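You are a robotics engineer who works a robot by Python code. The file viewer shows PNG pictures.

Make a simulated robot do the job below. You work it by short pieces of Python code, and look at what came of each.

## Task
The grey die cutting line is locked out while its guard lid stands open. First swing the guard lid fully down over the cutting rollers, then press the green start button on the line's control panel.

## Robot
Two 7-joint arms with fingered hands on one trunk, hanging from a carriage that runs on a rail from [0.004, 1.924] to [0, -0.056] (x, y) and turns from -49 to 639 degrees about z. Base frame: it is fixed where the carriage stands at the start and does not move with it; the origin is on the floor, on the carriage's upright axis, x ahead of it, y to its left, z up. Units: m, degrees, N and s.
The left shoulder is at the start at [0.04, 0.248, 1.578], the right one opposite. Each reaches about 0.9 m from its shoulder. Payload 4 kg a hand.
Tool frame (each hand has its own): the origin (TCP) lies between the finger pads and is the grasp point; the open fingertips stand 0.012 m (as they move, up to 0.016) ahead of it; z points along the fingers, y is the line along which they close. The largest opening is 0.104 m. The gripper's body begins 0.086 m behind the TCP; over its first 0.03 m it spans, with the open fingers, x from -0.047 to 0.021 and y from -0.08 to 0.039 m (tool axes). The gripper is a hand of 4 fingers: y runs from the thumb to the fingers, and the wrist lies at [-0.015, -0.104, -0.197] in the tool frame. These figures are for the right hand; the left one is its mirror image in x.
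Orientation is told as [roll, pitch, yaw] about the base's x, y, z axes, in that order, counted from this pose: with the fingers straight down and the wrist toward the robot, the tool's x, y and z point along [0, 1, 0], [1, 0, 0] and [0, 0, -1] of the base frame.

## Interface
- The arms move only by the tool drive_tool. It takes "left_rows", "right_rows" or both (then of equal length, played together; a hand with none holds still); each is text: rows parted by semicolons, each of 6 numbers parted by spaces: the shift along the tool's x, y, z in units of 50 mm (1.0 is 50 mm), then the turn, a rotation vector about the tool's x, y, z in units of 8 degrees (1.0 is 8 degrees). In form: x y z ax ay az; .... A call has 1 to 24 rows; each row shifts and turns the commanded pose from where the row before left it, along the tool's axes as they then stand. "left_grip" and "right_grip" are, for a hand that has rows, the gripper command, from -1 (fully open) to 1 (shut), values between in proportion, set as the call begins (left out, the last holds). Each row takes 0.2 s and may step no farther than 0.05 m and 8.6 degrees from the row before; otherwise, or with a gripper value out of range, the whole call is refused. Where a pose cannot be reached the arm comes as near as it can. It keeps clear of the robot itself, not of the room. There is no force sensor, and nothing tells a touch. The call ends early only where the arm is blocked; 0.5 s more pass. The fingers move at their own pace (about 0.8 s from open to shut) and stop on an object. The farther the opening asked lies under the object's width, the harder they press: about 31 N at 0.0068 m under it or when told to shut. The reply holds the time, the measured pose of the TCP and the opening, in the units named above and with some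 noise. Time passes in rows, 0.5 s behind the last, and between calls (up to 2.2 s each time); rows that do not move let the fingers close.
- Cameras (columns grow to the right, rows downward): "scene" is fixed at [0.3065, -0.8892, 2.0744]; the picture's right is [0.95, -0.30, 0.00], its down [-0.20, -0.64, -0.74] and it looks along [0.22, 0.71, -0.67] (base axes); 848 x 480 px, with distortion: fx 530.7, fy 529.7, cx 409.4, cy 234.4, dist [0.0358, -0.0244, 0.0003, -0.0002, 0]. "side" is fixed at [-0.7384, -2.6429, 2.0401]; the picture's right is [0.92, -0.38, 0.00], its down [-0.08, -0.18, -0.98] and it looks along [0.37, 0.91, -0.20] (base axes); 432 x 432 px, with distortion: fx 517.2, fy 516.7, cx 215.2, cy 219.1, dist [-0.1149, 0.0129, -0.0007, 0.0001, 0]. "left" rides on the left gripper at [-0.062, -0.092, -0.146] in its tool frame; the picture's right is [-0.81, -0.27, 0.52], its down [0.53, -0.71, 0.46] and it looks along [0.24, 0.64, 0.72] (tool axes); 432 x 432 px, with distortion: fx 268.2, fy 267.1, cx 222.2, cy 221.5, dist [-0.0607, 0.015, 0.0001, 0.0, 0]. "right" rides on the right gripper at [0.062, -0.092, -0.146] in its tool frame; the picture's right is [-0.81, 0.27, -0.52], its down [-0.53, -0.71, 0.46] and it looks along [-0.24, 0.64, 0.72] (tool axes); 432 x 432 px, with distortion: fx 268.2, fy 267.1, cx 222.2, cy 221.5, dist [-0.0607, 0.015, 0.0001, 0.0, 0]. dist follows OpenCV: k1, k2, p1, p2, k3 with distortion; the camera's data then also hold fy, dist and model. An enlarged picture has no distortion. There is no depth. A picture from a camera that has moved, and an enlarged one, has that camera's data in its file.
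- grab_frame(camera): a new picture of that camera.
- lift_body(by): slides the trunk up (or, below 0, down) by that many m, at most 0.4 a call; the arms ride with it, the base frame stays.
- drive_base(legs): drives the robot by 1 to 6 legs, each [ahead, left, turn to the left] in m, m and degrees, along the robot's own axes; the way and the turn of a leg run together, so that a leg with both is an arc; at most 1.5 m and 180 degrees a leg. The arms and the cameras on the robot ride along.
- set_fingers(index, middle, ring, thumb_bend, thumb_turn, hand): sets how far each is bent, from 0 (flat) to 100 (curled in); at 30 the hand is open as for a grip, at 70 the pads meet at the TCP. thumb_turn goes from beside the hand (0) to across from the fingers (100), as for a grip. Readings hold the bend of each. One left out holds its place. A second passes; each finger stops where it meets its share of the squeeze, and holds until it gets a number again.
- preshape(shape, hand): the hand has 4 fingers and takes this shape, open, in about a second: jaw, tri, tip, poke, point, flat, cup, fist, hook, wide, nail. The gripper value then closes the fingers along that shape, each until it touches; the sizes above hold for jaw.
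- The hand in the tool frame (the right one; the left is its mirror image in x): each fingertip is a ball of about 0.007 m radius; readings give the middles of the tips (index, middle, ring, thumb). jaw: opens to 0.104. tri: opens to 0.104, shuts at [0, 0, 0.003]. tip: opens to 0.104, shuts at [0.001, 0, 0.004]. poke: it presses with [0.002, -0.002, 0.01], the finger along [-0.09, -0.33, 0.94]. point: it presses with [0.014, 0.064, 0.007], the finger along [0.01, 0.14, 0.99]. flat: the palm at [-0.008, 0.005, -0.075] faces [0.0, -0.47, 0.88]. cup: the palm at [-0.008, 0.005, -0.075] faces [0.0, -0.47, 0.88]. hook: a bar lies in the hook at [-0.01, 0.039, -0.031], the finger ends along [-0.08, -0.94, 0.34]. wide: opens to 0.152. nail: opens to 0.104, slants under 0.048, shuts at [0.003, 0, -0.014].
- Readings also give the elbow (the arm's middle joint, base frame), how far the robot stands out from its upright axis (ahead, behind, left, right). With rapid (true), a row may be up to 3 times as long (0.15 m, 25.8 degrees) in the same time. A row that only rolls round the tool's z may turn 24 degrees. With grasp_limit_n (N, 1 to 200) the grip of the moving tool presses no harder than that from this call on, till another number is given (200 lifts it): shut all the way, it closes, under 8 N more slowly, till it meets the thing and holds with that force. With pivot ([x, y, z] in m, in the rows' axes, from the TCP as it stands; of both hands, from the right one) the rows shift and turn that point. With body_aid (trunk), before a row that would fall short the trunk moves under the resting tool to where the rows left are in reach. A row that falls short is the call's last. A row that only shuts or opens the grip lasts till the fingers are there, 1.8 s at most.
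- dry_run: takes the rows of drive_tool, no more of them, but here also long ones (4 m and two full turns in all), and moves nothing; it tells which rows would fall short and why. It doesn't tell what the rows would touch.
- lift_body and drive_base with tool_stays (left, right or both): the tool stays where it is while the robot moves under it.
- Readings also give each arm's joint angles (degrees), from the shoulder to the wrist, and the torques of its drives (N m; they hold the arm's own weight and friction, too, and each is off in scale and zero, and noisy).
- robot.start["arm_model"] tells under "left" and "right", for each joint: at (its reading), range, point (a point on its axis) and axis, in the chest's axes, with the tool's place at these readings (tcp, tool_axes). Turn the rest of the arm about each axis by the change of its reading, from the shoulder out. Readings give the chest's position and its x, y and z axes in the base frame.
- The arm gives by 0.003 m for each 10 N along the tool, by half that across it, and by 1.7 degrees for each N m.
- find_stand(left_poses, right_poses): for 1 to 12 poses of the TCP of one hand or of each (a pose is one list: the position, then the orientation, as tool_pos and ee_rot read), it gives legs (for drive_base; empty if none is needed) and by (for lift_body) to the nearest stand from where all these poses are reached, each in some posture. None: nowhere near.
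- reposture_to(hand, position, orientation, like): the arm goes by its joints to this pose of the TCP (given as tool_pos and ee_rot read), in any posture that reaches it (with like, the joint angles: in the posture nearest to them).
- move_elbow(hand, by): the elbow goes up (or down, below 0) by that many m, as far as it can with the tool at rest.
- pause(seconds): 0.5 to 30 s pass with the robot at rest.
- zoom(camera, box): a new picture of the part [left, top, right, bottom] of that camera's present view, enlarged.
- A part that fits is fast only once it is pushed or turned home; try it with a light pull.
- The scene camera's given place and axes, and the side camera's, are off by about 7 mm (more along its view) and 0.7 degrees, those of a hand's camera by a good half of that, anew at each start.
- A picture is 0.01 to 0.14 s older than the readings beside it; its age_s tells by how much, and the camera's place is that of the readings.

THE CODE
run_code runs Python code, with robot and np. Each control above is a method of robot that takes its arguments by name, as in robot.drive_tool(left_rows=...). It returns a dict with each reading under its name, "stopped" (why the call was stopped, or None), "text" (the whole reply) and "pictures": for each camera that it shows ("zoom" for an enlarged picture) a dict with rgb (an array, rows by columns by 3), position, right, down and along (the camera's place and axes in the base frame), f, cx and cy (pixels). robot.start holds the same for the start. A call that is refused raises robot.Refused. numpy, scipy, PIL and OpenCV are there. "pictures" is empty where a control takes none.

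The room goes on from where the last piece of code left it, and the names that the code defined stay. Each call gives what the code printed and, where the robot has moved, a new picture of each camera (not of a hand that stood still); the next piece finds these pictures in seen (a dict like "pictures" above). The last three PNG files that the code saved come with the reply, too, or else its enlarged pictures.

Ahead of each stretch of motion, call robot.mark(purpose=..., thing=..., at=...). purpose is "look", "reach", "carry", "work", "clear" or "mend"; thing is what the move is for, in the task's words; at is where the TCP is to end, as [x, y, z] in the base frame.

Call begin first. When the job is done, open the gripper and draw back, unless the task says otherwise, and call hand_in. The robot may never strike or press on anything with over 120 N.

Request:
begin()

```text
The code runs in /workdir/runs/start0.
clock: 0.0
left_tool_pos: [0.4865, 0.35, 1.7827]
left_ee_rot: [0.0, 0.0, 0.0]
left_finger_gap: 0.1036
left_shape: jaw
left_bend: [30.0, 30.0, 30.0, 30.0, 97.0]
left_fingertips: [[-0.0062, 0.0587, 0.0038], [0.0106, 0.0583, 0.0037], [0.0274, 0.06, 0.0005], [0.0001, -0.059, 0.0021]]
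left_joint angles: [-16.5, 127.5, 55.7, 85.0, 111.5, -88.1, 25.6]
left_joint torques: [9.44, 9.99, 5.65, -4.26, -0.38, 0.76, 0.08]
left_elbow: [0.1194, 0.4891, 1.7806]
right_tool_pos: [0.5244, -0.0749, 1.6825]
right_ee_rot: [0.1, 0.0, -0.1]
right_finger_gap: 0.1036
right_shape: jaw
right_bend: [30.0, 30.0, 30.0, 30.0, 97.0]
right_fingertips: [[0.0055, 0.0576, 0.0032], [-0.0107, 0.0587, 0.0037], [-0.0273, 0.0591, -0.0009], [0.0001, -0.0586, 0.002]]
right_joint angles: [115.6, 29.0, -73.7, 92.9, -99.6, 101.1, -118.5]
right_joint torques: [14.6, -0.01, 7.55, -1.28, -0.42, -0.26, 0.01]
right_elbow: [0.3069, -0.381, 1.7139]
trunk travel left (down, up): [-0.7, 0.063]
robot x, y, heading: [0.0001, -0.0008, 0.3]
stands out: [0.601, 0.094, 0.568, 0.455]
chest position: [-0.0002, -0.0004, 1.5781]
chest axes: [[1.0, 0.0, 0.0], [0.0, 1.0, 0.0], [0.0, 0.0, 1.0]]
at 0 s; pictures: scene, right, left, side
```

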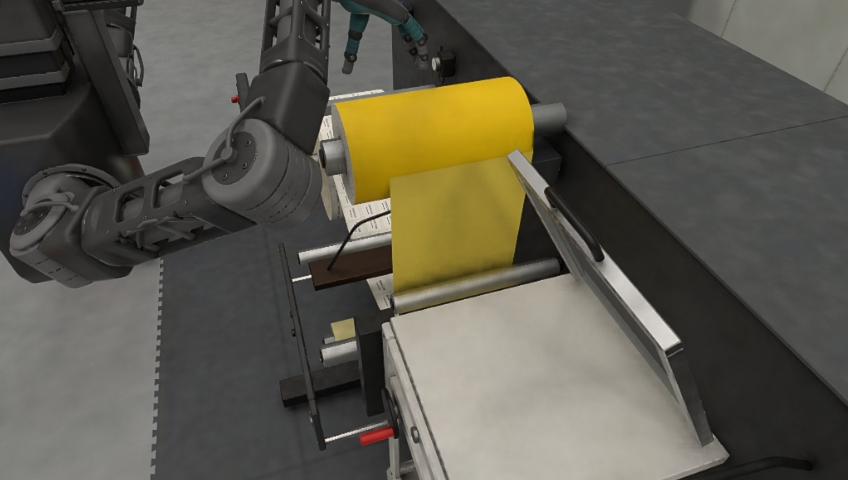

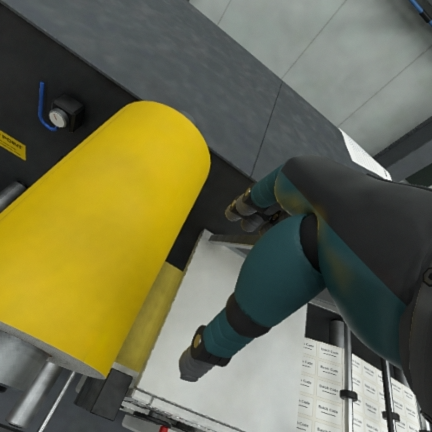

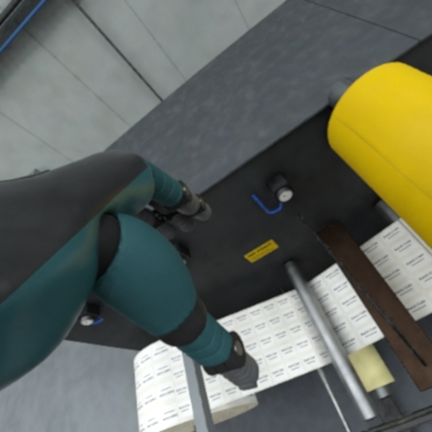

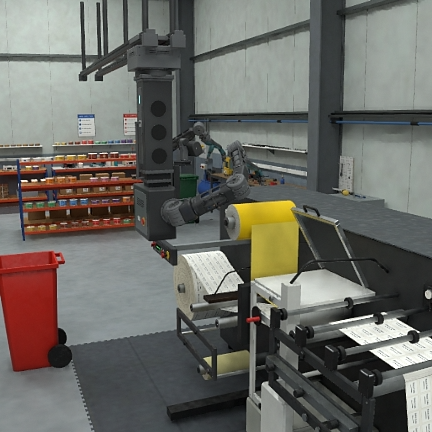

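```python
from PIL import Image
import json
print(robot.start.keys())
for k,v in robot.start['pictures'].items():
    print(k,{a:b for a,b in v.items() if a!='rgb'})
print(robot.start['arm_model'])
z1=robot.zoom(camera='side',box=[230,180,400,350])
z2=robot.zoom(camera='side',box=[130,210,202,282])
z3=robot.zoom(camera='scene',box=[480,130,760,480])
```

```text
dict_keys(['stopped', 'text', 'clock', 'left_tool_pos', 'left_ee_rot', 'left_finger_gap', 'left_shape', 'left_bend', 'left_fingertips', 'left_joint angles', 'left_joint torques', 'left_elbow', 'right_tool_pos', 'right_ee_rot', 'right_finger_gap', 'right_shape', 'right_bend', 'right_fingertips', 'right_joint angles', 'right_joint torques', 'right_elbow', 'trunk travel left (down, up)', 'robot x, y, heading', 'stands out', 'chest position', 'chest axes', 'pictures', 'arm_model'])
scene {'position': array([ 0.3065, -0.8892,  2.0744]), 'right': array([ 0.9533, -0.3022,  0.    ]), 'down': array([-0.2025, -0.6388, -0.7423]), 'along': array([ 0.2243,  0.7076, -0.6701]), 'f': 530.7, 'cx': 409.4, 'cy': 234.4, 'fy': 529.7, 'dist': array([ 0.0358, -0.0244,  0.0003, -0.0002,  0.    ]), 'model': 'radial', 'age_s': 0.052}
right {'position': array([ 0.4331, -0.0119,  1.8291]), 'right': array([ 0.2755, -0.8097,  0.5182]), 'down': array([-0.7129, -0.5337, -0.4549]), 'along': array([ 0.6449, -0.2441, -0.7243]), 'f': 268.2, 'cx': 222.2, 'cy': 221.5, 'fy': 267.1, 'dist': array([-0.0607,  0.015 ,  0.0001,  0.    ,  0.    ]), 'model': 'radial', 'age_s': 0.038}
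left {'position': array([0.3923, 0.2874, 1.9302]), 'right': array([-0.2741, -0.8115, -0.5161]), 'down': array([-0.7134,  0.5315, -0.4568]), 'along': array([ 0.645 ,  0.2429, -0.7246]), 'f': 268.2, 'cx': 222.2, 'cy': 221.5, 'fy': 267.1, 'dist': array([-0.0607,  0.015 ,  0.0001,  0.    ,  0.    ]), 'model': 'radial', 'age_s': 0.027}
side {'position': array([-0.7384, -2.6429,  2.0401]), 'right': array([ 0.924 , -0.3824,  0.    ]), 'down': array([-0.0753, -0.182 , -0.9804]), 'along': array([ 0.3749,  0.9059, -0.197 ]), 'f': 517.2, 'cx': 215.2, 'cy': 219.1, 'fy': 516.7, 'dist': array([-1.149e-01,  1.290e-02, -7.000e-04,  1.000e-04,  0.000e+00]), 'model': 'radial', 'age_s': 0.088}
{'left': {'at': [-16.54, 127.49, 55.67, 84.96, 111.46, -88.14, 25.59], 'range': [[-66.0, 170.0], [-23.0, 147.0], [-147.0, 147.0], [2.0, 144.0], [-164.0, 164.0], [-115.0, 115.0], [-172.0, 172.0]], 'point': [[0.04, 0.1765, 0.0], [0.04, 0.2483, 0.0], [0.0569, 0.3255, 0.0568], [0.1186, 0.4903, 0.2037], [0.2051, 0.4675, 0.2785], [0.3819, 0.3644, 0.4021], [0.415, 0.3644, 0.3582]], 'axis': [[0.0, -1.0, 0.0], [0.9586, 0.0, -0.2846], [-0.1732, -0.7934, -0.5835], [0.6643, 0.3432, -0.664], [-0.7395, 0.431, -0.5171], [-0.3442, -0.9022, -0.2598], [-0.6022, -0.0002, 0.7984]], 'slides': [False, False, False, False, False, False, False], 'tcp': [0.4864, 0.3494, 0.2049], 'tool_axes': [[-0.0008, 1.0, -0.0003], [1.0, 0.0008, 0.0004], [0.0004, -0.0003, -1.0]]}, 'right': {'at': [115.64, 28.98, -73.69, 92.86, -99.56, 101.06, -118.45], 'range': [[-66.0, 170.0], [-23.0, 147.0], [-147.0, 147.0], [2.0, 144.0], [-164.0, 164.0], [-115.0, 115.0], [-172.0, 172.0]], 'point': [[0.04, -0.1765, 0.0], [0.04, -0.2483, 0.0], [0.1168, -0.2954, 0.0369], [0.3051, -0.3796, 0.1368], [0.3588, -0.2962, 0.1981], [0.4204, -0.09, 0.302], [0.4536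, -0.09, 0.2581]], 'axis': [[0.0, -1.0, 0.0], [0.4327, 0.0, -0.9015], [0.7887, -0.4845, 0.3786], [-0.5379, -0.2456, 0.8064], [0.258, 0.8627, 0.4349], [-0.702, 0.4767, -0.5291], [0.602, 0.0002, -0.7985]], 'slides': [False, False, False, False, False, False, False], 'tcp': [0.5249, -0.0749, 0.1048], 'tool_axes': [[0.0, 1.0, 0.0003], [1.0, 0.0, 0.0002], [0.0002, 0.0003, -1.0]]}}
at 0 s; pictures: 002_zoom.png, 003_zoom.png, 004_zoom.png
```

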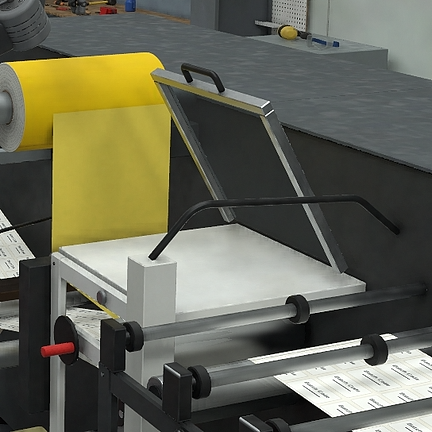

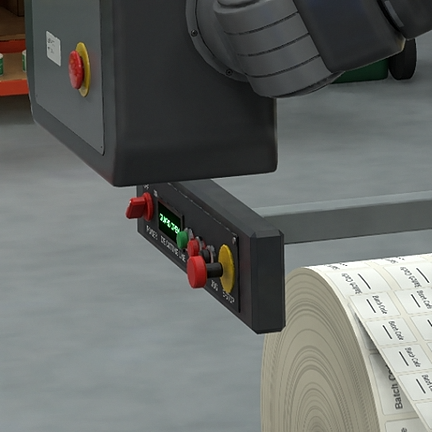

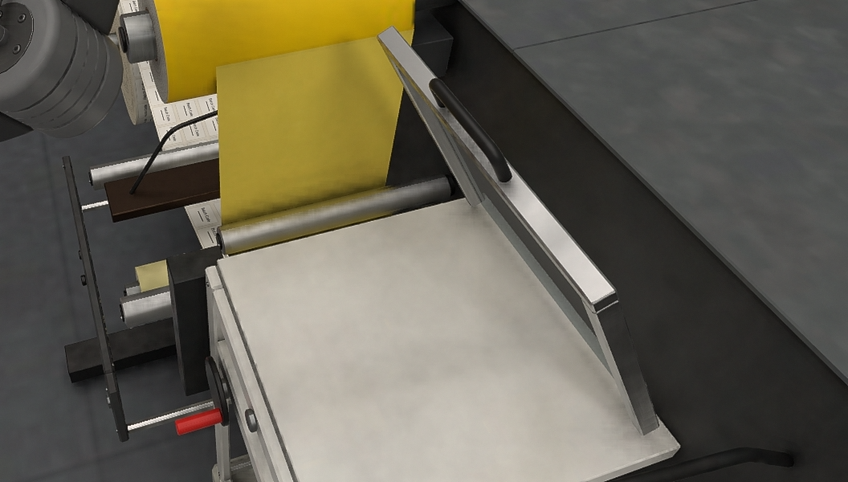

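```python
import cv2
from scipy.spatial.transform import Rotation as Rot
def ray(c,u,v):
    if 'dist' in c and c.get('dist') is not None:
        K=np.array([[c['f'],0,c['cx']],[0,c.get('fy',c['f']),c['cy']],[0,0,1]])
        x,y=cv2.undistortPoints(np.array([[[u,v]]],float),K,np.array(c['dist'],float))[0,0]
    else:
        x=(u-c['cx'])/c['f'];y=(v-c['cy'])/c.get('fy',c['f'])
    d=x*np.array(c['right'])+y*np.array(c['down'])+np.array(c['along'])
    return np.array(c['position'],float),d/np.linalg.norm(d)
def proj(c,P):
    P=np.array(P,float)-c['position']
    q=np.array([P@c['right'],P@c['down'],P@c['along']])
    K=np.array([[c['f'],0,c['cx']],[0,c.get('fy',c['f']),c['cy']],[0,0,1]])
    d=np.array(c['dist'],float) if c.get('dist') is not None else np.zeros(5)
    return cv2.projectPoints(q[None],np.zeros(3),np.zeros(3),K,d)[0][0,0]
def tri(*rs):
    A=np.zeros((3,3));b=np.zeros(3)
    for o,d in rs:
        M=np.eye(3)-np.outer(d,d);A+=M;b+=M@o
    p=np.linalg.solve(A,b)
    return p,[round(float(np.linalg.norm(np.cross(p-o,d))),4) for o,d in rs]
def Z(cam,box):
    return robot.zoom(camera=cam,box=box)['pictures']['zoom']
np.set_printoptions(precision=4,suppress=True)
zA=Z('side',[280,195,352,267])
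zB=Z('scene',[500,140,700,370])
zC=Z('side',[310,250,382,322])
for z in (zA,zB,zC): print({a:b for a,b in z.items() if a!='rgb'},z['rgb'].shape)
```

```text
{'position': array([-0.7384, -2.6429,  2.0401]), 'right': array([ 0.924 , -0.3824,  0.    ]), 'down': array([-0.0753, -0.182 , -0.9804]), 'along': array([ 0.3749,  0.9059, -0.197 ]), 'f': 3055.7, 'cx': -383.7, 'cy': 144.6, 'age_s': 0.088} (432, 432, 3)
{'position': array([ 0.3065, -0.8892,  2.0744]), 'right': array([ 0.9533, -0.3022,  0.    ]), 'down': array([-0.2025, -0.6388, -0.7423]), 'along': array([ 0.2243,  0.7076, -0.6701]), 'f': 1112.9, 'cx': 27.0, 'cy': 197.8, 'age_s': 0.052} (482, 848, 3)
{'position': array([-0.7384, -2.6429,  2.0401]), 'right': array([ 0.924 , -0.3824,  0.    ]), 'down': array([-0.0753, -0.182 , -0.9804]), 'along': array([ 0.3749,  0.9059, -0.197 ]), 'f': 3000.3, 'cx': -552.6, 'cy': -178.4, 'age_s': 0.088} (432, 432, 3)
at 0 s; pictures: 005_zoom.png, 006_zoom.png, 007_zoom.png
```

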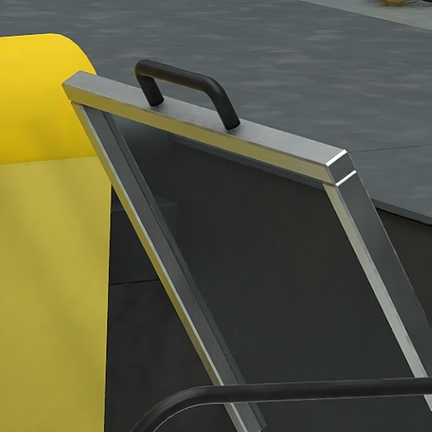

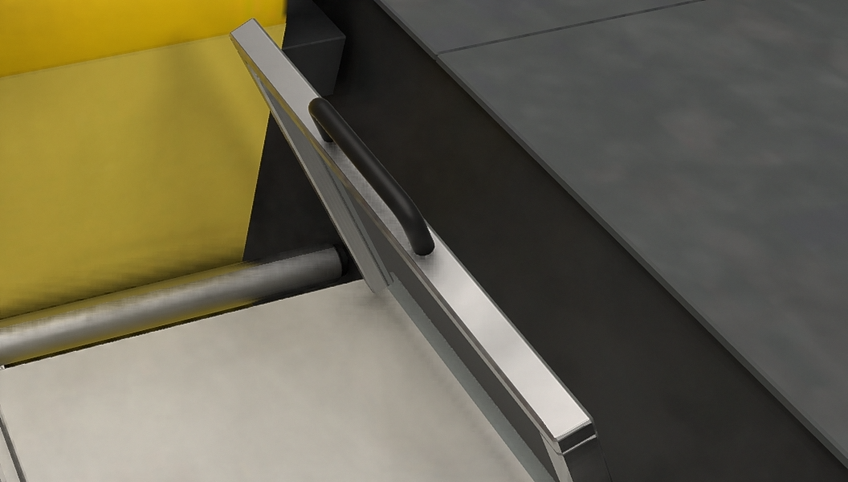

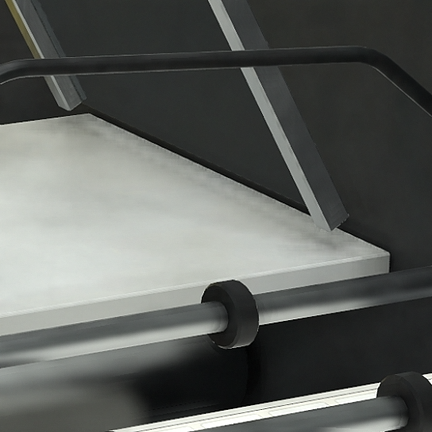

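```python
zD=z3['pictures']['zoom']; zE=z1['pictures']['zoom']
pts={
'top far front':(ray(zA,62,84),ray(zB,230,35)),
'top far back':(ray(zA,80,70),ray(zB,253,19)),
'top near front':(ray(zA,328,166),ray(zB,557,441)),
'top near back':(ray(zA,346,150),ray(zB,592,421)),
'h foot far':(ray(zA,157,103),ray(zB,329,137)),
'h foot near':(ray(zA,232,125),ray(zB,423,248)),
'h corner far':(ray(zA,143,67),ray(zB,317,106)),
'h corner near':(ray(zA,214,86),ray(zB,411,213)),
'bottom near front':(ray(zC,331,231),ray(zD,643,434)),
'bottom near back':(ray(zC,349,217),ray(zD,659,426)),
'plate near back':(ray(zC,389,253),ray(zD,680,447)),
'bottom far front':(ray(zC,70,110),ray(zB,376,293)),
'plate far front':(ray(zE,60,248),ray(zD,217,260)),
'plate far back':(ray(zC,89,113),ray(zB,366,279)),
}
P={}
for k,v in pts.items():
    P[k],e=tri(*v);print(k,P[k],e)
zP=Z('side',[145,232,181,268])
zQ=Z('scene',[215,60,275,120])
zR=Z('right',[100,200,320,420])
```

```text
top far front [ 0.732  -0.1674  1.5267] [0.0101, 0.0101]
top far back [ 0.7532 -0.1652  1.5381] [0.0096, 0.0096]
top near front [ 0.7238 -0.614   1.532 ] [0.0039, 0.0039]
top near back [ 0.7419 -0.6141  1.5442] [0.0028, 0.0028]
h foot far [ 0.7388 -0.3252  1.5337] [0.0084, 0.0084]
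h foot near [ 0.736  -0.4542  1.5365] [0.0055, 0.0055]
h corner far [ 0.7218 -0.3259  1.568 ] [0.0088, 0.0088]
h corner near [ 0.7186 -0.4512  1.5715] [0.0051, 0.0051]
bottom near front [ 0.9356 -0.6171  1.1674] [0.0039, 0.0039]
bottom near back [ 0.9547 -0.6175  1.178 ] [0.0034, 0.0034]
plate near back [ 0.9818 -0.6402  1.1484] [0.0034, 0.0034]
bottom far front [ 0.945  -0.1954  1.159 ] [0.0074, 0.0074]
plate far front [ 0.5039 -0.1725  1.148 ] [0.0145, 0.0145]
plate far back [ 0.9701 -0.1668  1.1435] [0.0223, 0.0223]
at 0 s; pictures: 008_zoom.png, 009_zoom.png, 010_zoom.png
```

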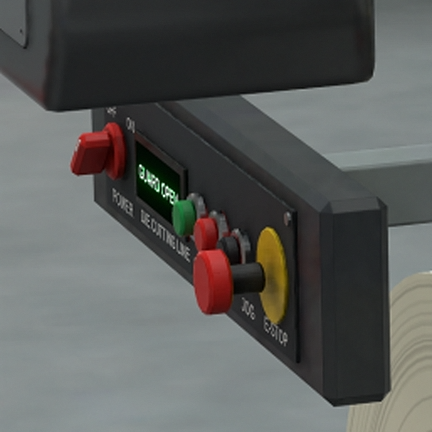

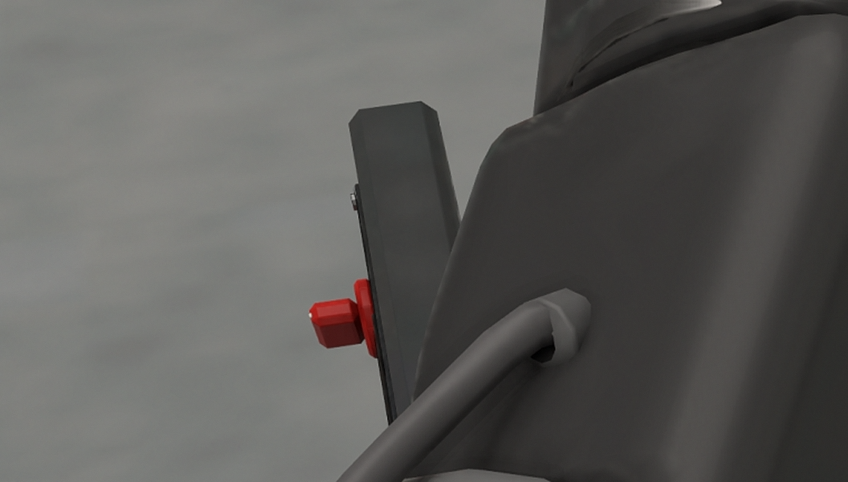

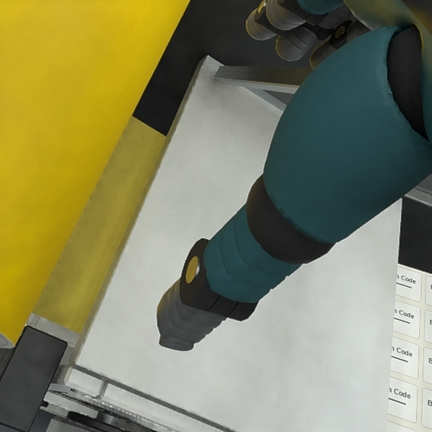

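```python
print('power',tri(ray(zP,76,152),ray(zQ,313,323)))
S=robot.start
R0=np.array([[0,1,0],[1,0,0],[0,0,-1]],float).T
def Rtool(rpy): return Rot.from_euler('xyz',rpy,degrees=True).as_matrix()@R0
def rpy_of(R): return Rot.from_matrix(R@R0.T).as_euler('xyz',degrees=True)
pics=S['pictures']
for h in('left','right'):
    R=Rtool(S[h+'_ee_rot'])
    for t in S[h+'_fingertips']:
        p=np.array(S[h+'_tool_pos'])+R@np.array(t)
        print(h,p,proj(pics['scene'],p),proj(pics['side'],p))
zF=Z('scene',[320,0,470,90])
zG=Z('side',[180,110,270,200])
zH=Z('side',[150,190,330,370])
```

```text
power (array([0.2357, 0.9966, 1.113 ]), [0.0236, 0.0236])
left [0.5452 0.3438 1.7789] [340.2862 -58.645 ] [222.207  157.8901]
left [0.5448 0.3606 1.779 ] [338.4196 -60.6917] [221.0961 157.6778]
left [0.5465 0.3774 1.7822] [337.4196 -64.4018] [220.3016 156.9678]
left [0.4275 0.3501 1.7806] [283.2694 -55.9814] [204.3492 158.1257]
right [ 0.582  -0.0695  1.6793] [418.1558  66.7011] [257.2731 180.9681]
right [ 0.5831 -0.0857  1.6788] [421.7781  70.9318] [258.7654 181.3882]
right [ 0.5835 -0.1023  1.6834] [425.2309  72.512 ] [260.2083 180.9152]
right [ 0.4658 -0.0747  1.6805] [352.0902  76.5969] [238.8931 181.8456]
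at 0 s; pictures: 011_zoom.png, 012_zoom.png, 013_zoom.png
```

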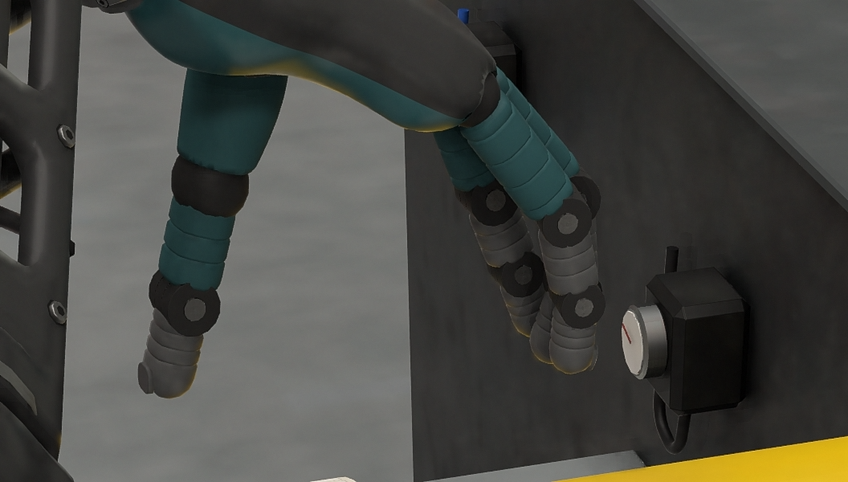

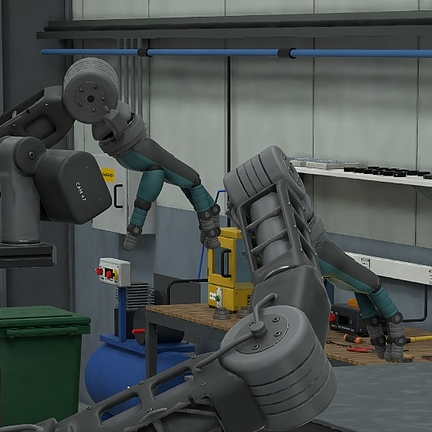

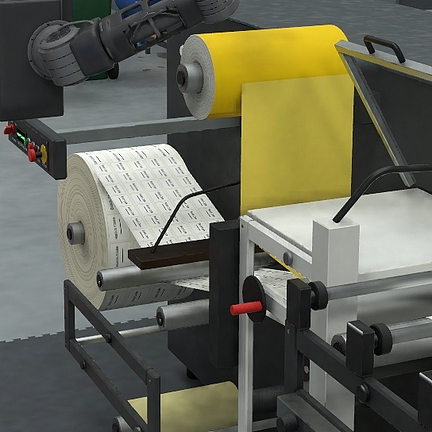

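```python
tips={}
for h in('left','right'):
    R=Rtool(S[h+'_ee_rot'])
    tips[h]=[np.array(S[h+'_tool_pos'])+R@np.array(t) for t in S[h+'_fingertips']]
    for p in tips[h]:
        print(h,p,proj(zF,p),proj(zG,p))
zG2=Z('side',[195,135,235,175])
zG3=Z('side',[235,155,275,195])
for h in tips:
    for p in tips[h]: print(h,proj(zG2,p),proj(zG3,p))
```

```text
left [0.5452 0.3438 1.7789] [ 131.5445 -310.9989] [202.2949 230.6873]
left [0.5448 0.3606 1.779 ] [ 121.6024 -321.8113] [197.     229.6732]
left [0.5465 0.3774 1.7822] [ 116.3195 -341.4456] [193.2139 226.2764]
left [0.4275 0.3501 1.7806] [-172.9158 -295.6942] [117.1752 231.8046]
right [ 0.582  -0.0695  1.6793] [548.1413 355.9084] [369.397 340.827]
right [ 0.5831 -0.0857  1.6788] [567.627  378.5805] [376.5173 342.8238]
right [ 0.5835 -0.1023  1.6834] [586.2008 387.056 ] [383.4085 340.556 ]
right [ 0.4658 -0.0747  1.6805] [192.8904 409.2727] [281.7472 345.1001]
left [293.4607 247.5037] [-137.9806   32.0158]
left [281.5277 245.2183] [-149.9387   29.7256]
left [272.9951 237.5631] [-158.4893   22.0542]
left [101.6302 250.0218] [-330.2157   34.5392]
right [670.0512 495.7207] [239.4042 280.7563]
right [686.0979 500.2209] [255.4847 285.2659]
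right [701.6284 495.11  ] [271.048  280.1442]
right [472.5188 505.3509] [ 41.4552 290.4068]
at 0 s; pictures: 014_zoom.png, 015_zoom.png
```

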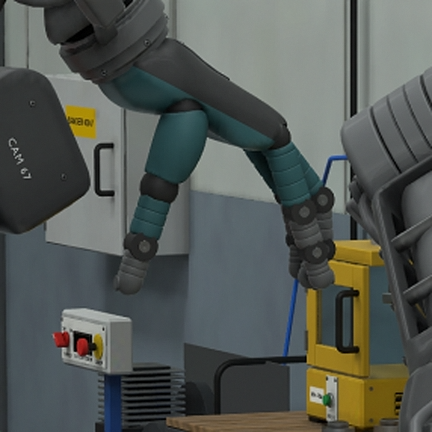

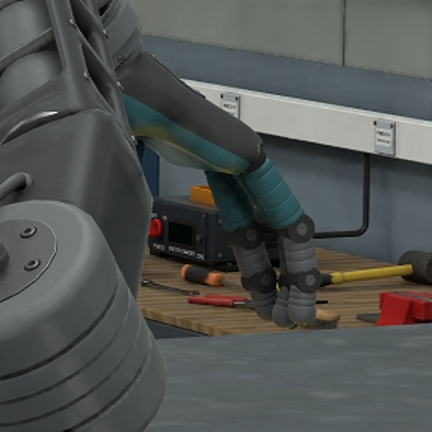

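```python
from scipy.optimize import least_squares
def corr(c,x):
    c=dict(c); R=Rot.from_rotvec(x[3:6]).as_matrix()
    c['position']=np.array(c['position'])+x[:3]
    for k in('right','down','along'): c[k]=R@np.array(c[k])
    return c
sc='scene';sd='side';rc='right'
obs={
'top far front':[(sd,zA,62,84),(sc,zB,230,35)],
'top far back':[(sd,zA,80,70),(sc,zB,253,19)],
'top near front':[(sd,zA,328,166),(sc,zB,557,441)],
'top near back':[(sd,zA,346,150),(sc,zB,592,421)],
'h foot far':[(sd,zA,157,103),(sc,zB,329,137)],
'h foot near':[(sd,zA,232,125),(sc,zB,423,248)],
'h corner far':[(sd,zA,143,67),(sc,zB,317,106)],
'h corner near':[(sd,zA,214,86),(sc,zB,411,213)],
'bottom near front':[(sd,zC,331,231),(sc,zD,643,434)],
'bottom near back':[(sd,zC,349,217),(sc,zD,659,426)],
'plate near back':[(sd,zC,389,253),(sc,zD,680,447)],
'bottom far front':[(sd,zC,70,110),(sc,zB,376,293),(rc,zR,215,78)],
'plate far front':[(sd,zE,60,248),(sc,zD,217,260),(rc,zR,75,364)],
'power':[(sd,zP,76,152),(sc,zQ,313,323)],
}
known=[(sd,zG2,tips['left'][3],129,282),(sd,zG2,tips['left'][0],319,277),(sd,zG3,tips['right'][2],302,312),
(sc,zF,tips['right'][3],168,377),(sc,zF,tips['right'][2],572,353)]
names=list(obs)
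ci={sc:0,sd:1,rc:2}
def res(x):
    r=[]
    cs=[x[0:6],x[6:12],x[12:18]]
    for i,s in enumerate((1,1,.6)):
        r+=list(cs[i][:3]/(0.005*s))+list(cs[i][3:]/(np.radians(.5)*s))
    for j,n in enumerate(names):
        p=x[18+3*j:21+3*j]
        for cam,z,u,v in obs[n]:
            r+=list((proj(corr(z,cs[ci[cam]]),p)-[u,v])/(2.5 if z['f']<4000 else 4))
    for cam,z,p,u,v in known:
        r+=list((proj(corr(z,cs[ci[cam]]),p)-[u,v])/4)
    return np.array(r)
x0=np.concatenate([np.zeros(18)]+[tri(*[ray(z,u,v) for _,z,u,v in obs[n]])[0] for n in names])
sol=least_squares(res,x0,x_scale=0.01)
CS={k:sol.x[6*i:6*i+6] for k,i in ci.items()}
for k in CS: print(k,CS[k][:3],np.degrees(CS[k][3:]))
for j,n in enumerate(names):
    P[n]=sol.x[18+3*j:21+3*j];print(n,P[n])
print(np.round(sol.fun,1))
```

```text
scene [ 0.0037  0.0036 -0.0079] [-0.2456  0.143  -0.2265]
side [-0.0012 -0.0004  0.0016] [0.331  0.0425 0.2521]
right [ 0.0006 -0.0013  0.0009] [-0.1782 -0.1567 -0.1295]
top far front [ 0.7018 -0.2088  1.5504]
top far back [ 0.7204 -0.2093  1.5624]
top near front [ 0.7014 -0.6277  1.5508]
top near back [ 0.7184 -0.6285  1.5631]
h foot far [ 0.7091 -0.3582  1.5567]
h foot near [ 0.709  -0.4787  1.558 ]
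h corner far [ 0.6919 -0.3603  1.5905]
h corner near [ 0.6914 -0.4773  1.5928]
bottom near front [ 0.9107 -0.6282  1.1901]
bottom near back [ 0.9289 -0.6289  1.2008]
plate near back [ 0.9559 -0.6507  1.1713]
bottom far front [ 0.916  -0.2211  1.1849]
plate far front [ 0.4901 -0.1933  1.1716]
power [0.2316 1.0001 1.117 ]
[ 0.7  0.7 -1.6 -0.5  0.3 -0.5 -0.2 -0.1  0.3  0.7  0.1  0.5  0.2 -0.4
  0.3 -0.6 -0.5 -0.4  0.1  0.  -0.1 -0.   0.1  0.  -0.1 -0.  -0.1  0.
  0.1 -0.   0.3 -0.1 -0.2  0.  -0.4  0.   0.4  0.   0.1 -0.  -0.1  0.
 -0.6  0.1  0.5  0.   0.4 -0.1 -0.3  0.   0.1 -0.  -0.1  0.   0.2 -0.1
 -0.2  0.   0.1 -0.  -0.1  0.   0.2  0.8 -0.5 -0.9  1.   0.  -0.2 -0.6
  0.2  0.5 -0.2 -0.1 -0.1 -0.1  0.1  0.1  0.1 -0.1  0.5  0.3 -0.7 -0.5
  0.9  0.1 -0.6  0.2]
at 0 s; pictures: none, as the robot has not moved
```

```python
def cr(cam,z,u,v): return ray(corr(z,CS[cam]),u,v)
print('crank tip',tri(cr(sd,zE,43,351),cr(sc,zD,178,426)))
print('crank base',tri(cr(sd,zE,74,348),cr(sc,zD,220,416)))
print('knob',tri(cr(sd,zE,101,298),cr(sc,zD,250,420)))
print('frame corner',tri(cr(sd,zE,52,253),cr(sc,zD,206,268)))
print('roll axle',tri(cr(sd,zH,183,77),cr(sc,zD,124,40)))
def pose(r,h): return np.array(r[h+'_tool_pos']),Rtool(r[h+'_ee_rot'])
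def rows_from(p,R,poses):
    out=[]
    for q,Q in poses:
        d=R.T@(q-p)/0.05; a=np.degrees(Rot.from_matrix(R.T@Q).as_rotvec())/8
        out.append(' '.join('%.4f'%v for v in list(d)+list(a)));p,R=q,Q
    return ';'.join(out)
def slerp(R,Q,t): return R@Rot.from_rotvec(Rot.from_matrix(R.T@Q).as_rotvec()*t).as_matrix()
def bez(ctrl,R,Q,n,ease=True):
    from math import comb
    m=len(ctrl)-1
    ts=np.linspace(0,1,400)
    C=sum(comb(m,i)*(ts**i*(1-ts)**(m-i))[:,None]*np.array(ctrl[i])[None] for i in range(m+1))
    s=np.r_[0,np.cumsum(np.linalg.norm(np.diff(C,axis=0),axis=1))]; s/=max(s[-1],1e-9)
    w=np.ones(n)
    if ease and n>=4: w[0]=.55;w[-1]=.4;w[-2]=.75
    f=np.cumsum(w)/w.sum()
    return [(np.array([np.interp(t,s,C[:,k]) for k in range(3)]),slerp(R,Q,t)) for t in f]
H=np.array([0.920,-0.410,1.195]);RAD=0.458;REL=20
def lidpose(a,depth=0.008,back=0):
    Q=Rtool([0,-(90-a)+REL,0])
    bar=H+RAD*np.array([-np.cos(np.radians(a)),0,np.sin(np.radians(a))])
    return bar+Q[:,2]*(depth-back),Q
p,R=pose(S,'right')
pre=lidpose(60,back=0.07)
print(pre[0],lidpose(60)[0],lidpose(0)[0])
path=[pre,lidpose(60)]+[lidpose(a) for a in np.arange(55,-1,-5)]
d=robot.dry_run(right_rows=rows_from(p,R,path));print(d['text'])
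```

```text
crank tip (array([ 0.378 , -0.3458,  1.0004]), [0.0003, 0.0003])
crank base (array([ 0.4457, -0.3508,  0.999 ]), [0.0023, 0.0023])
knob (array([ 0.4635, -0.4365,  1.1364]), [0.0006, 0.0006])
frame corner (array([ 0.4723, -0.1907,  1.1582]), [0.0006, 0.0006])
roll axle (array([0.4185, 0.0241, 1.4536]), [0.0008, 0.0008])
[ 0.6802 -0.41    1.6527] [ 0.6924 -0.41    1.5838] [ 0.4695 -0.41    1.1923]
right hand would fall short: row 9, 10, 11, 12, 13, 14 (row 9: joint 3, 5 at its end (1 is at the shoulder); short by 0.031 m and 4.0 degrees; another posture of the arm reaches the last pose; with body_aid the robot looks for a place from which the rows are in reach)
right fingertips at the last pose, as now bent (base frame): [[0.494, -0.405, 1.246], [0.495, -0.422, 1.247], [0.491, -0.439, 1.248], [0.453, -0.411, 1.137]]
at 0 s; pictures: scene, side
```

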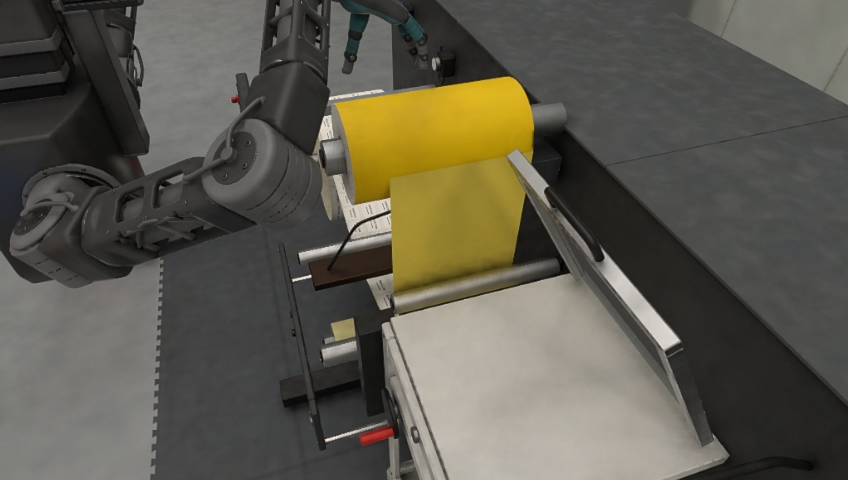

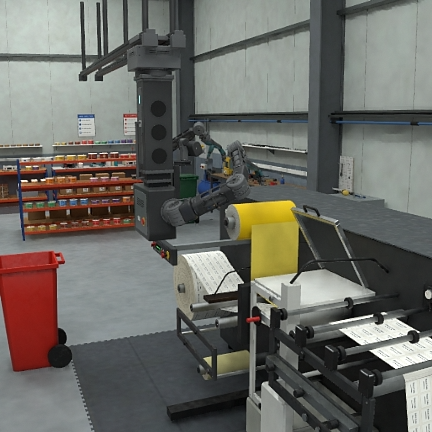

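```python
AM=S['arm_model']
def fk(h,q,chest=np.array([0,0,1.578]),yaw=0):
    m=AM[h];Rr=np.eye(3);t=np.zeros(3);pts=[]
    for i in range(7):
        a=np.array(m['axis'][i]);a=a/np.linalg.norm(a);c=np.array(m['point'][i])
        pts.append(Rr@c+t)
        Ri=Rot.from_rotvec(a*np.radians(q[i]-m['at'][i])).as_matrix()
        t=t+Rr@(c-Ri@c);Rr=Rr@Ri
    C=Rot.from_euler('z',yaw,degrees=True).as_matrix()
    return C@(Rr@np.array(m['tcp'])+t)+chest,C@Rr@np.array(m['tool_axes']).T,[C@x+chest for x in pts]
def ik(h,p,R,q0,chest=np.array([0,0,1.578]),yaw=0,w=0.0003,margin=3):
    rg=np.array(AM[h]['range']);lo=rg[:,0]+margin;hi=rg[:,1]-margin
    q0=np.clip(np.array(q0,float),lo+.01,hi-.01)
    def f(q):
        a,B,_=fk(h,q,chest,yaw)
        return np.r_[(a-p)*10,Rot.from_matrix(B@R.T).as_rotvec()*2,(q-q0)*w]
    s=least_squares(f,q0,bounds=(lo,hi),max_nfev=60)
    return s.x,np.linalg.norm(s.fun[:3])/10,np.degrees(np.linalg.norm(s.fun[3:6])/2)
print(fk('right',S['right_joint angles'])[:2])
for REL in (20,30,40,50,60):
    pre=lidpose(60,back=0.07)
    path=[pre,lidpose(60)]+[lidpose(a) for a in np.arange(55,-1,-5)]
    d=robot.dry_run(right_rows=rows_from(p,R,path));print(REL,d['text'].split('\n')[0])
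REL=25
for q in (S['right_joint angles'],[60,40,-30,80,30,-40,30]):
    for a in (60,50,40,30,20,10,0):
        q,e,ea=ik('right',*lidpose(a),q)
        print(a,np.round(q),round(e,4),round(ea,1),fk('right',q)[2][3])
```

```text
(array([ 0.5249, -0.0752,  1.6824]), array([[-0.0002,  1.    , -0.0001],
       [ 1.    ,  0.0002, -0.0013],
       [-0.0013, -0.0001, -1.    ]]))
20 right hand would fall short: row 9, 10, 11, 12, 13, 14 (row 9: joint 3, 5 at its end (1 is at the shoulder); short by 0.031 m and 4.0 degrees; another posture of the arm reaches the last pose; with body_aid the robot looks for a place from which the rows are in reach)
30 right hand would fall short: row 10, 11, 12, 13, 14 (row 10: joint 3, 5 at its end (1 is at the shoulder); short by 0.026 m and 3.0 degrees; another posture of the arm reaches the last pose; with body_aid the robot looks for a place from which the rows are in reach)
40 right hand would fall short: row 1, 2, 11, 12, 13, 14 (row 1: joint 7 at its end (1 is at the shoulder); short by 0.04 m and 1.0 degrees; another posture of the arm reaches the last pose; with body_aid the robot looks for a place from which the rows are in reach)
50 right hand would fall short: row 1, 2, 12, 13, 14 (row 1: joint 7 at its end (1 is at the shoulder); short by 0.085 m and 5.0 degrees; another posture of the arm reaches the last pose; with body_aid the robot looks for a place from which the rows are in reach)
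60 right hand would fall short: row 1, 2, 3, 13, 14 (row 1: joint 7 at its end (1 is at the shoulder); short by 0.121 m and 10.0 degrees; another posture of the arm reaches the last pose; with body_aid the robot looks for a place from which the rows are in reach)
60 [ 102.   53.  -76.   69. -103.   74. -164.] 0.0 0.0 [ 0.2538 -0.4889  1.6293]
50 [  95.   73.  -78.   99. -110.   61. -150.] 0.0 0.0 [ 0.163  -0.5496  1.5961]
40 [  89.   89.  -83.  119. -126.   44. -135.] 0.0 0.0 [ 0.0759 -0.5722  1.5813]
30 [ 111.  101. -120.  130. -161.   32. -112.] 0.0001 0.1 [ 0.0098 -0.5716  1.5499]
20 [ 130.  122. -144.  130. -161.   17. -133.] 0.0196 6.7 [-0.0644 -0.532   1.4561]
10 [ 112.  115. -144.  117. -123.  -18. -169.] 0.0421 17.3 [-0.0606 -0.5507  1.5096]
0 [ -30.   27.    9.  100. -161.  -30. -169.] 0.0025 2.1 [-0.0784 -0.3972  1.3134]
60 [ 79.  42. -33.  69.  50. -89.   8.] 0.0 0.0 [ 0.294  -0.451   1.5535]
50 [ 54.  57. -22.  99.  54. -79.  19.] 0.0 0.0 [ 0.2062 -0.5154  1.4929]
40 [ 17.  55.   8. 119.  45. -70.  20.] 0.0 0.0 [ 0.123  -0.5154  1.4107]
30 [ -9.  40.  23. 130.  37. -54.  12.] 0.0 0.0 [ 0.0315 -0.4646  1.3343]
20 [-26.  29.  25. 130.  34. -28.   3.] 0.0 0.0 [-0.0575 -0.4162  1.3162]
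10 [-35.  28.  17. 119.  31.   3.   1.] 0.0 0.0 [-0.0969 -0.408   1.329 ]
0 [-30.  27.   7. 100.  25.  30.   3.] 0.0 0.0 [-0.0787 -0.4002  1.3152]
at 0 s; pictures: scene, side
```

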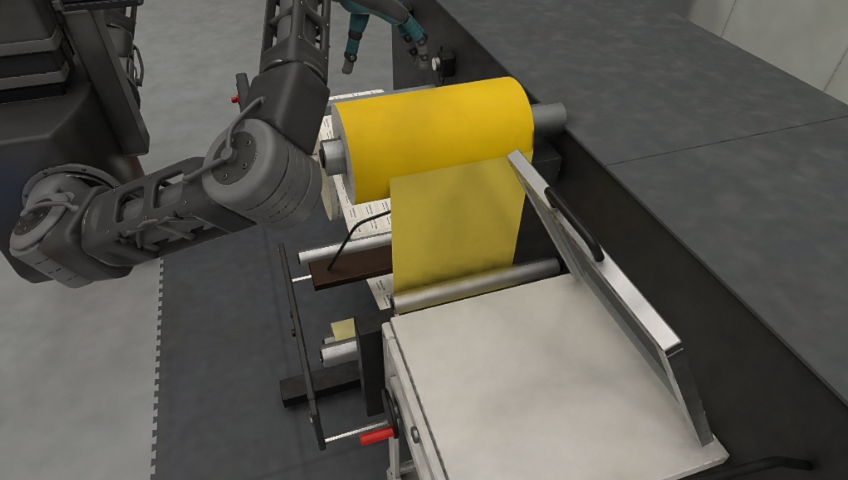

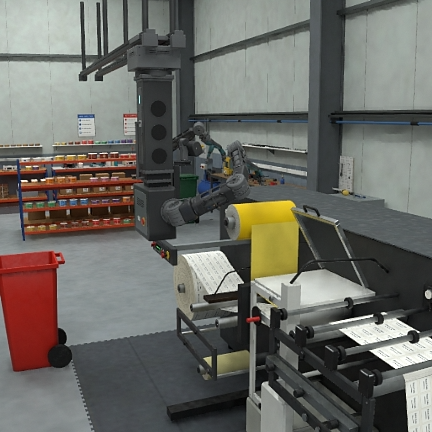

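```python
REL=20
qs=np.array(S['right_joint angles'])
pre=lidpose(60,back=0.09)
for seed in ([79,42,-33,69,50,-89,8],[100,45,-65,70,75,-80,15]):
    qg,e,ea=ik('right',*pre,seed);print(np.round(qg),e,ea)
    for t in np.linspace(0,1,9):
        a,B,pt=fk('right',qs+(qg-qs)*t);print('  ',round(t,2),a,B[:,2])
for dz in (0.15,0.25):
  for REL in (20,30):
    q=qs;print(dz,REL)
    for a in (60,50,40,30,20,10,0):
        q,e,ea=ik('right',*lidpose(a),q,chest=np.array([0,0,1.578-dz]))
        print('  ',a,np.round(q),round(e,4),round(ea,1))
REL=20
```

```text
[ 87.  41. -32.  68.  50. -93.   7.] 1.983695056381844e-06 0.0008563286981276212
   0.0 [ 0.5249 -0.0752  1.6824] [-0.0001 -0.0013 -1.    ]
   0.12 [0.5064 0.0237 1.7358] [-0.1804  0.6251 -0.7594]
   0.25 [0.4914 0.059  1.8601] [-0.3295  0.9392 -0.0961]
   0.38 [ 0.5164 -0.0004  1.9977] [-0.2323  0.7329  0.6395]
   0.5 [ 0.5865 -0.1351  2.0739] [0.126  0.1385 0.9823]
   0.62 [ 0.6726 -0.2864  2.0462] [ 0.5384 -0.4518  0.7113]
   0.75 [ 0.732  -0.3931  1.9302] [ 0.7377 -0.6749  0.0155]
   0.88 [ 0.7344 -0.4281  1.7848] [ 0.5916 -0.4511 -0.6682]
   1.0 [ 0.6768 -0.41    1.6724] [ 0.1737  0.     -0.9848]
[103.  51. -65.  68.  71. -81.  14.] 4.835674521161678e-07 0.00016003867341516948
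   0.0 [ 0.5249 -0.0752  1.6824] [-0.0001 -0.0013 -1.    ]
   0.12 [0.5079 0.0106 1.7183] [-0.2044  0.5945 -0.7777]
   0.25 [0.5016 0.0483 1.8224] [-0.3156  0.9368 -0.1508]
   0.38 [0.5378 0.006  1.9465] [-0.1447  0.8135  0.5633]
   0.5 [ 0.6146 -0.1084  2.0218] [0.2692 0.2959 0.9165]
   0.62 [ 0.6986 -0.2499  2.0053] [ 0.6795 -0.2834  0.6767]
   0.75 [ 0.7487 -0.3628  1.9057] [ 0.8251 -0.565   0.008 ]
   0.88 [ 0.7406 -0.4141  1.7748] [ 0.6176 -0.4173 -0.6667]
   1.0 [ 0.6768 -0.41    1.6724] [ 0.1736  0.     -0.9848]
0.15 20
   60 [ 125.   44.  -94.   53.  -91.   74. -169.] 0.0026 1.3
   50 [ 125.   66.  -94.   89.  -99.   66. -155.] 0.0 0.0
   40 [ 122.   84.  -96.  113. -112.   55. -144.] 0.0 0.0
   30 [ 119.  101. -103.  130. -133.   42. -132.] 0.0 0.0
   20 [ 135.  120. -132.  139. -161.   30. -127.] 0.0 0.0
   10 [ 138.  140. -144.  136. -161.   10. -147.] 0.0134 3.8
   0 [ 123.  132. -144.  126. -136.  -16. -169.] 0.0445 13.7
0.15 30
   60 [ 125.   38.  -94.   46.  -90.   82. -169.] 0.012 5.4
   50 [ 125.   59.  -94.   79.  -93.   75. -160.] 0.0 0.0
   40 [ 123.   79.  -95.  106. -103.   65. -149.] 0.0 0.0
   30 [ 120.   96.  -99.  126. -119.   51. -140.] 0.0 0.0
   20 [ 120.  111. -115.  137. -146.   36. -128.] 0.0 0.0
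   10 [ 139.  135. -144.  138. -161.   22. -143.] 0.0024 0.8
   0 [ 128.  137. -144.  130. -161.    0. -145.] 0.0356 9.8
0.25 20
   60 [ 132.   35.  -96.   41.  -90.   77. -169.] 0.0176 7.7
   50 [ 134.   55.  -95.   72.  -92.   72. -162.] 0.0 0.0
   40 [ 133.   75.  -96.  102. -103.   64. -150.] 0.0 0.0
   30 [ 131.   93.  -99.  123. -117.   52. -141.] 0.0 0.0
   20 [ 130.  111. -111.  138. -140.   38. -131.] 0.0 0.0
   10 [ 143.  133. -137.  141. -161.   23. -138.] 0.0023 0.5
   0 [ 139.  144. -144.  135. -161.    0. -150.] 0.0157 5.5
0.25 30
   60 [ 132.   32.  -96.   36.  -90.   83. -169.] 0.0306 12.2
   50 [ 133.   47.  -95.   59.  -88.   82. -168.] 0.0 0.0
   40 [ 133.   69.  -94.   94.  -96.   73. -155.] 0.0 0.0
   30 [ 131.   88.  -96.  117. -107.   62. -146.] 0.0 0.0
   20 [ 128.  105. -104.  134. -125.   48. -139.] 0.0 0.0
   10 [ 133.  123. -125.  141. -150.   31. -135.] 0.003 0.7
   0 [ 140.  143. -144.  138. -161.   13. -148.] 0.006 1.8
at 0 s; pictures: none, as the robot has not moved
```

```python
REL=25
pre=lidpose(60,depth=0.005,back=0.085)
qg,e,ea=ik('right',*pre,[92,44,-42,68,57,-90,9]);print(np.round(qg),e,ea,pre[0])
robot.mark(purpose='reach',thing='guard lid handle',at=[float(v) for v in lidpose(60,depth=0.005)[0]])
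try:
    r=robot.reposture_to(hand='right',position=[float(v) for v in pre[0]],orientation=[float(v) for v in rpy_of(pre[1])],like=[float(v) for v in qg])
    print(r['text'])
except robot.Refused as ex: print('refused',ex)
```

```text
[ 96.  40. -44.  59.  56. -92.   7.] 4.9371744865633615e-06 0.0017286443605259451 [ 0.684  -0.41    1.6713]
clock: 5.0
left_tool_pos: [0.4865, 0.35, 1.7827]
left_ee_rot: [0.0, 0.0, 0.0]
left_finger_gap: 0.1036
left_shape: jaw
left_bend: [30.0, 30.0, 30.0, 30.0, 97.0]
left_fingertips: [[-0.0062, 0.0587, 0.0038], [0.0106, 0.0583, 0.0037], [0.0274, 0.06, 0.0005], [0.0001, -0.059, 0.0021]]
left_joint angles: [-16.5, 127.4, 55.6, 85.2, 111.4, -88.1, 25.7]
left_joint torques: [9.55, 10.16, 5.7, -4.32, -0.39, 0.75, 0.08]
left_elbow: [0.1192, 0.4924, 1.7845]
right_tool_pos: [0.6846, -0.4093, 1.6712]
right_ee_rot: [0.3, -4.8, 0.0]
right_finger_gap: 0.1038
right_shape: jaw
right_bend: [30.0, 30.0, 30.0, 30.0, 97.0]
right_fingertips: [[0.0055, 0.0576, 0.0032], [-0.0107, 0.0587, 0.0037], [-0.0278, 0.0598, 0.0002], [0.0001, -0.0586, 0.002]]
right_joint angles: [106.7, 45.8, -68.2, 59.0, 73.7, -83.7, 11.0]
right_joint torques: [16.59, -2.93, 6.13, 1.36, -0.03, 0.47, 0.03]
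right_elbow: [0.2736, -0.4613, 1.6621]
trunk travel left (down, up): [-0.7, 0.063]
robot x, y, heading: [0.0001, -0.0008, 0.3]
stands out: [0.758, 0.094, 0.569, 0.536]
chest position: [-0.0011, -0.0002, 1.5798]
chest axes: [[1.0, 0.0, 0.0001], [0.0, 1.0, 0.0], [-0.0001, 0.0, 1.0]]
at 5 s; pictures: scene, right, side
```

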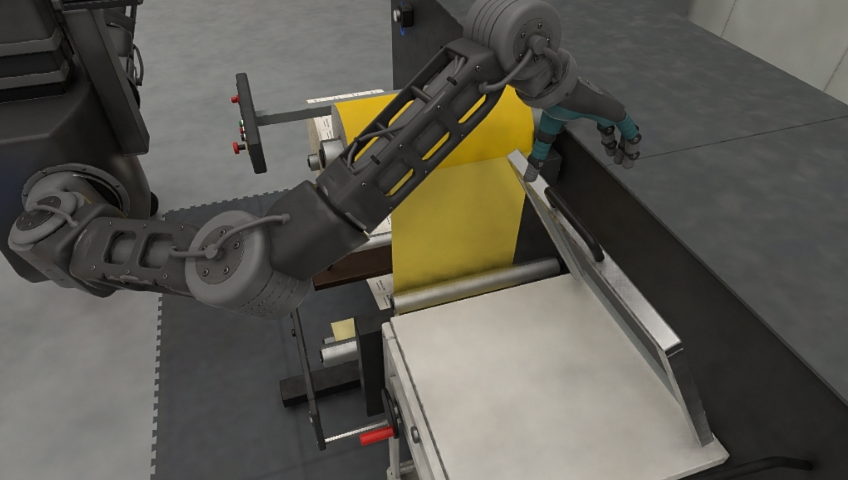

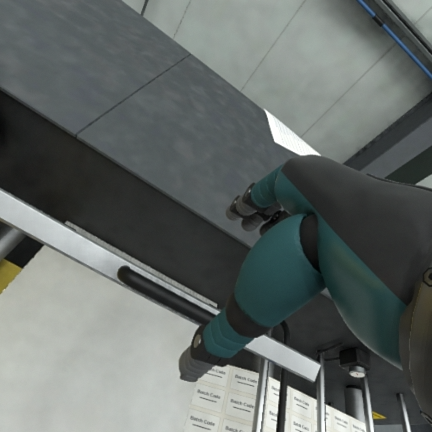

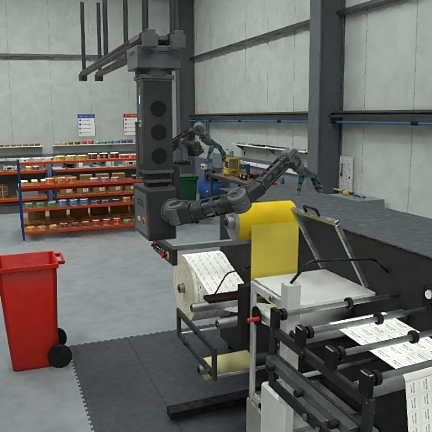

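```python
r1=r
zI=Z('right',[90,220,350,432])
zJ=Z('scene',[500,110,680,280])
zK=Z('side',[285,160,357,232])
zL=Z('scene',[215,90,295,170])
p,R=pose(r,'right')
tp=[p+R@np.array(t) for t in r['right_fingertips']]
for t in tp: print(proj(corr(zJ,CS[sc]),t),proj(corr(zK,CS[sd]),t),proj(zI,t))
for n in ('h corner far','h foot far','h corner near','top near front','top near back'): print(n,proj(zI,P[n]))
Image.fromarray(zI['rgb']).resize((864,864),Image.LANCZOS).save('a.png');Image.fromarray(zJ['rgb']).save('b.png');Image.fromarray(zK['rgb']).resize((864,864),Image.LANCZOS).save('c.png')
```

```text
[481.6565 122.058 ] [190.6841 186.661 ] [237.8885  40.1633]
[503.6923 141.3443] [202.2267 189.5246] [262.4709  55.9081]
[529.4155 155.2069] [214.3378 187.9941] [292.0337  68.6194]
[260.5469 188.8237] [ 78.4431 204.8237] [167.9629 282.9573]
h corner far [ 67.0444 140.1477]
h foot far [ 61.2014 136.8481]
h corner near [243.7679 234.2534]
top near front [371.5734 319.2869]
top near back [384.2489 293.7336]
at 5 s; pictures: a.png, b.png, c.png
```

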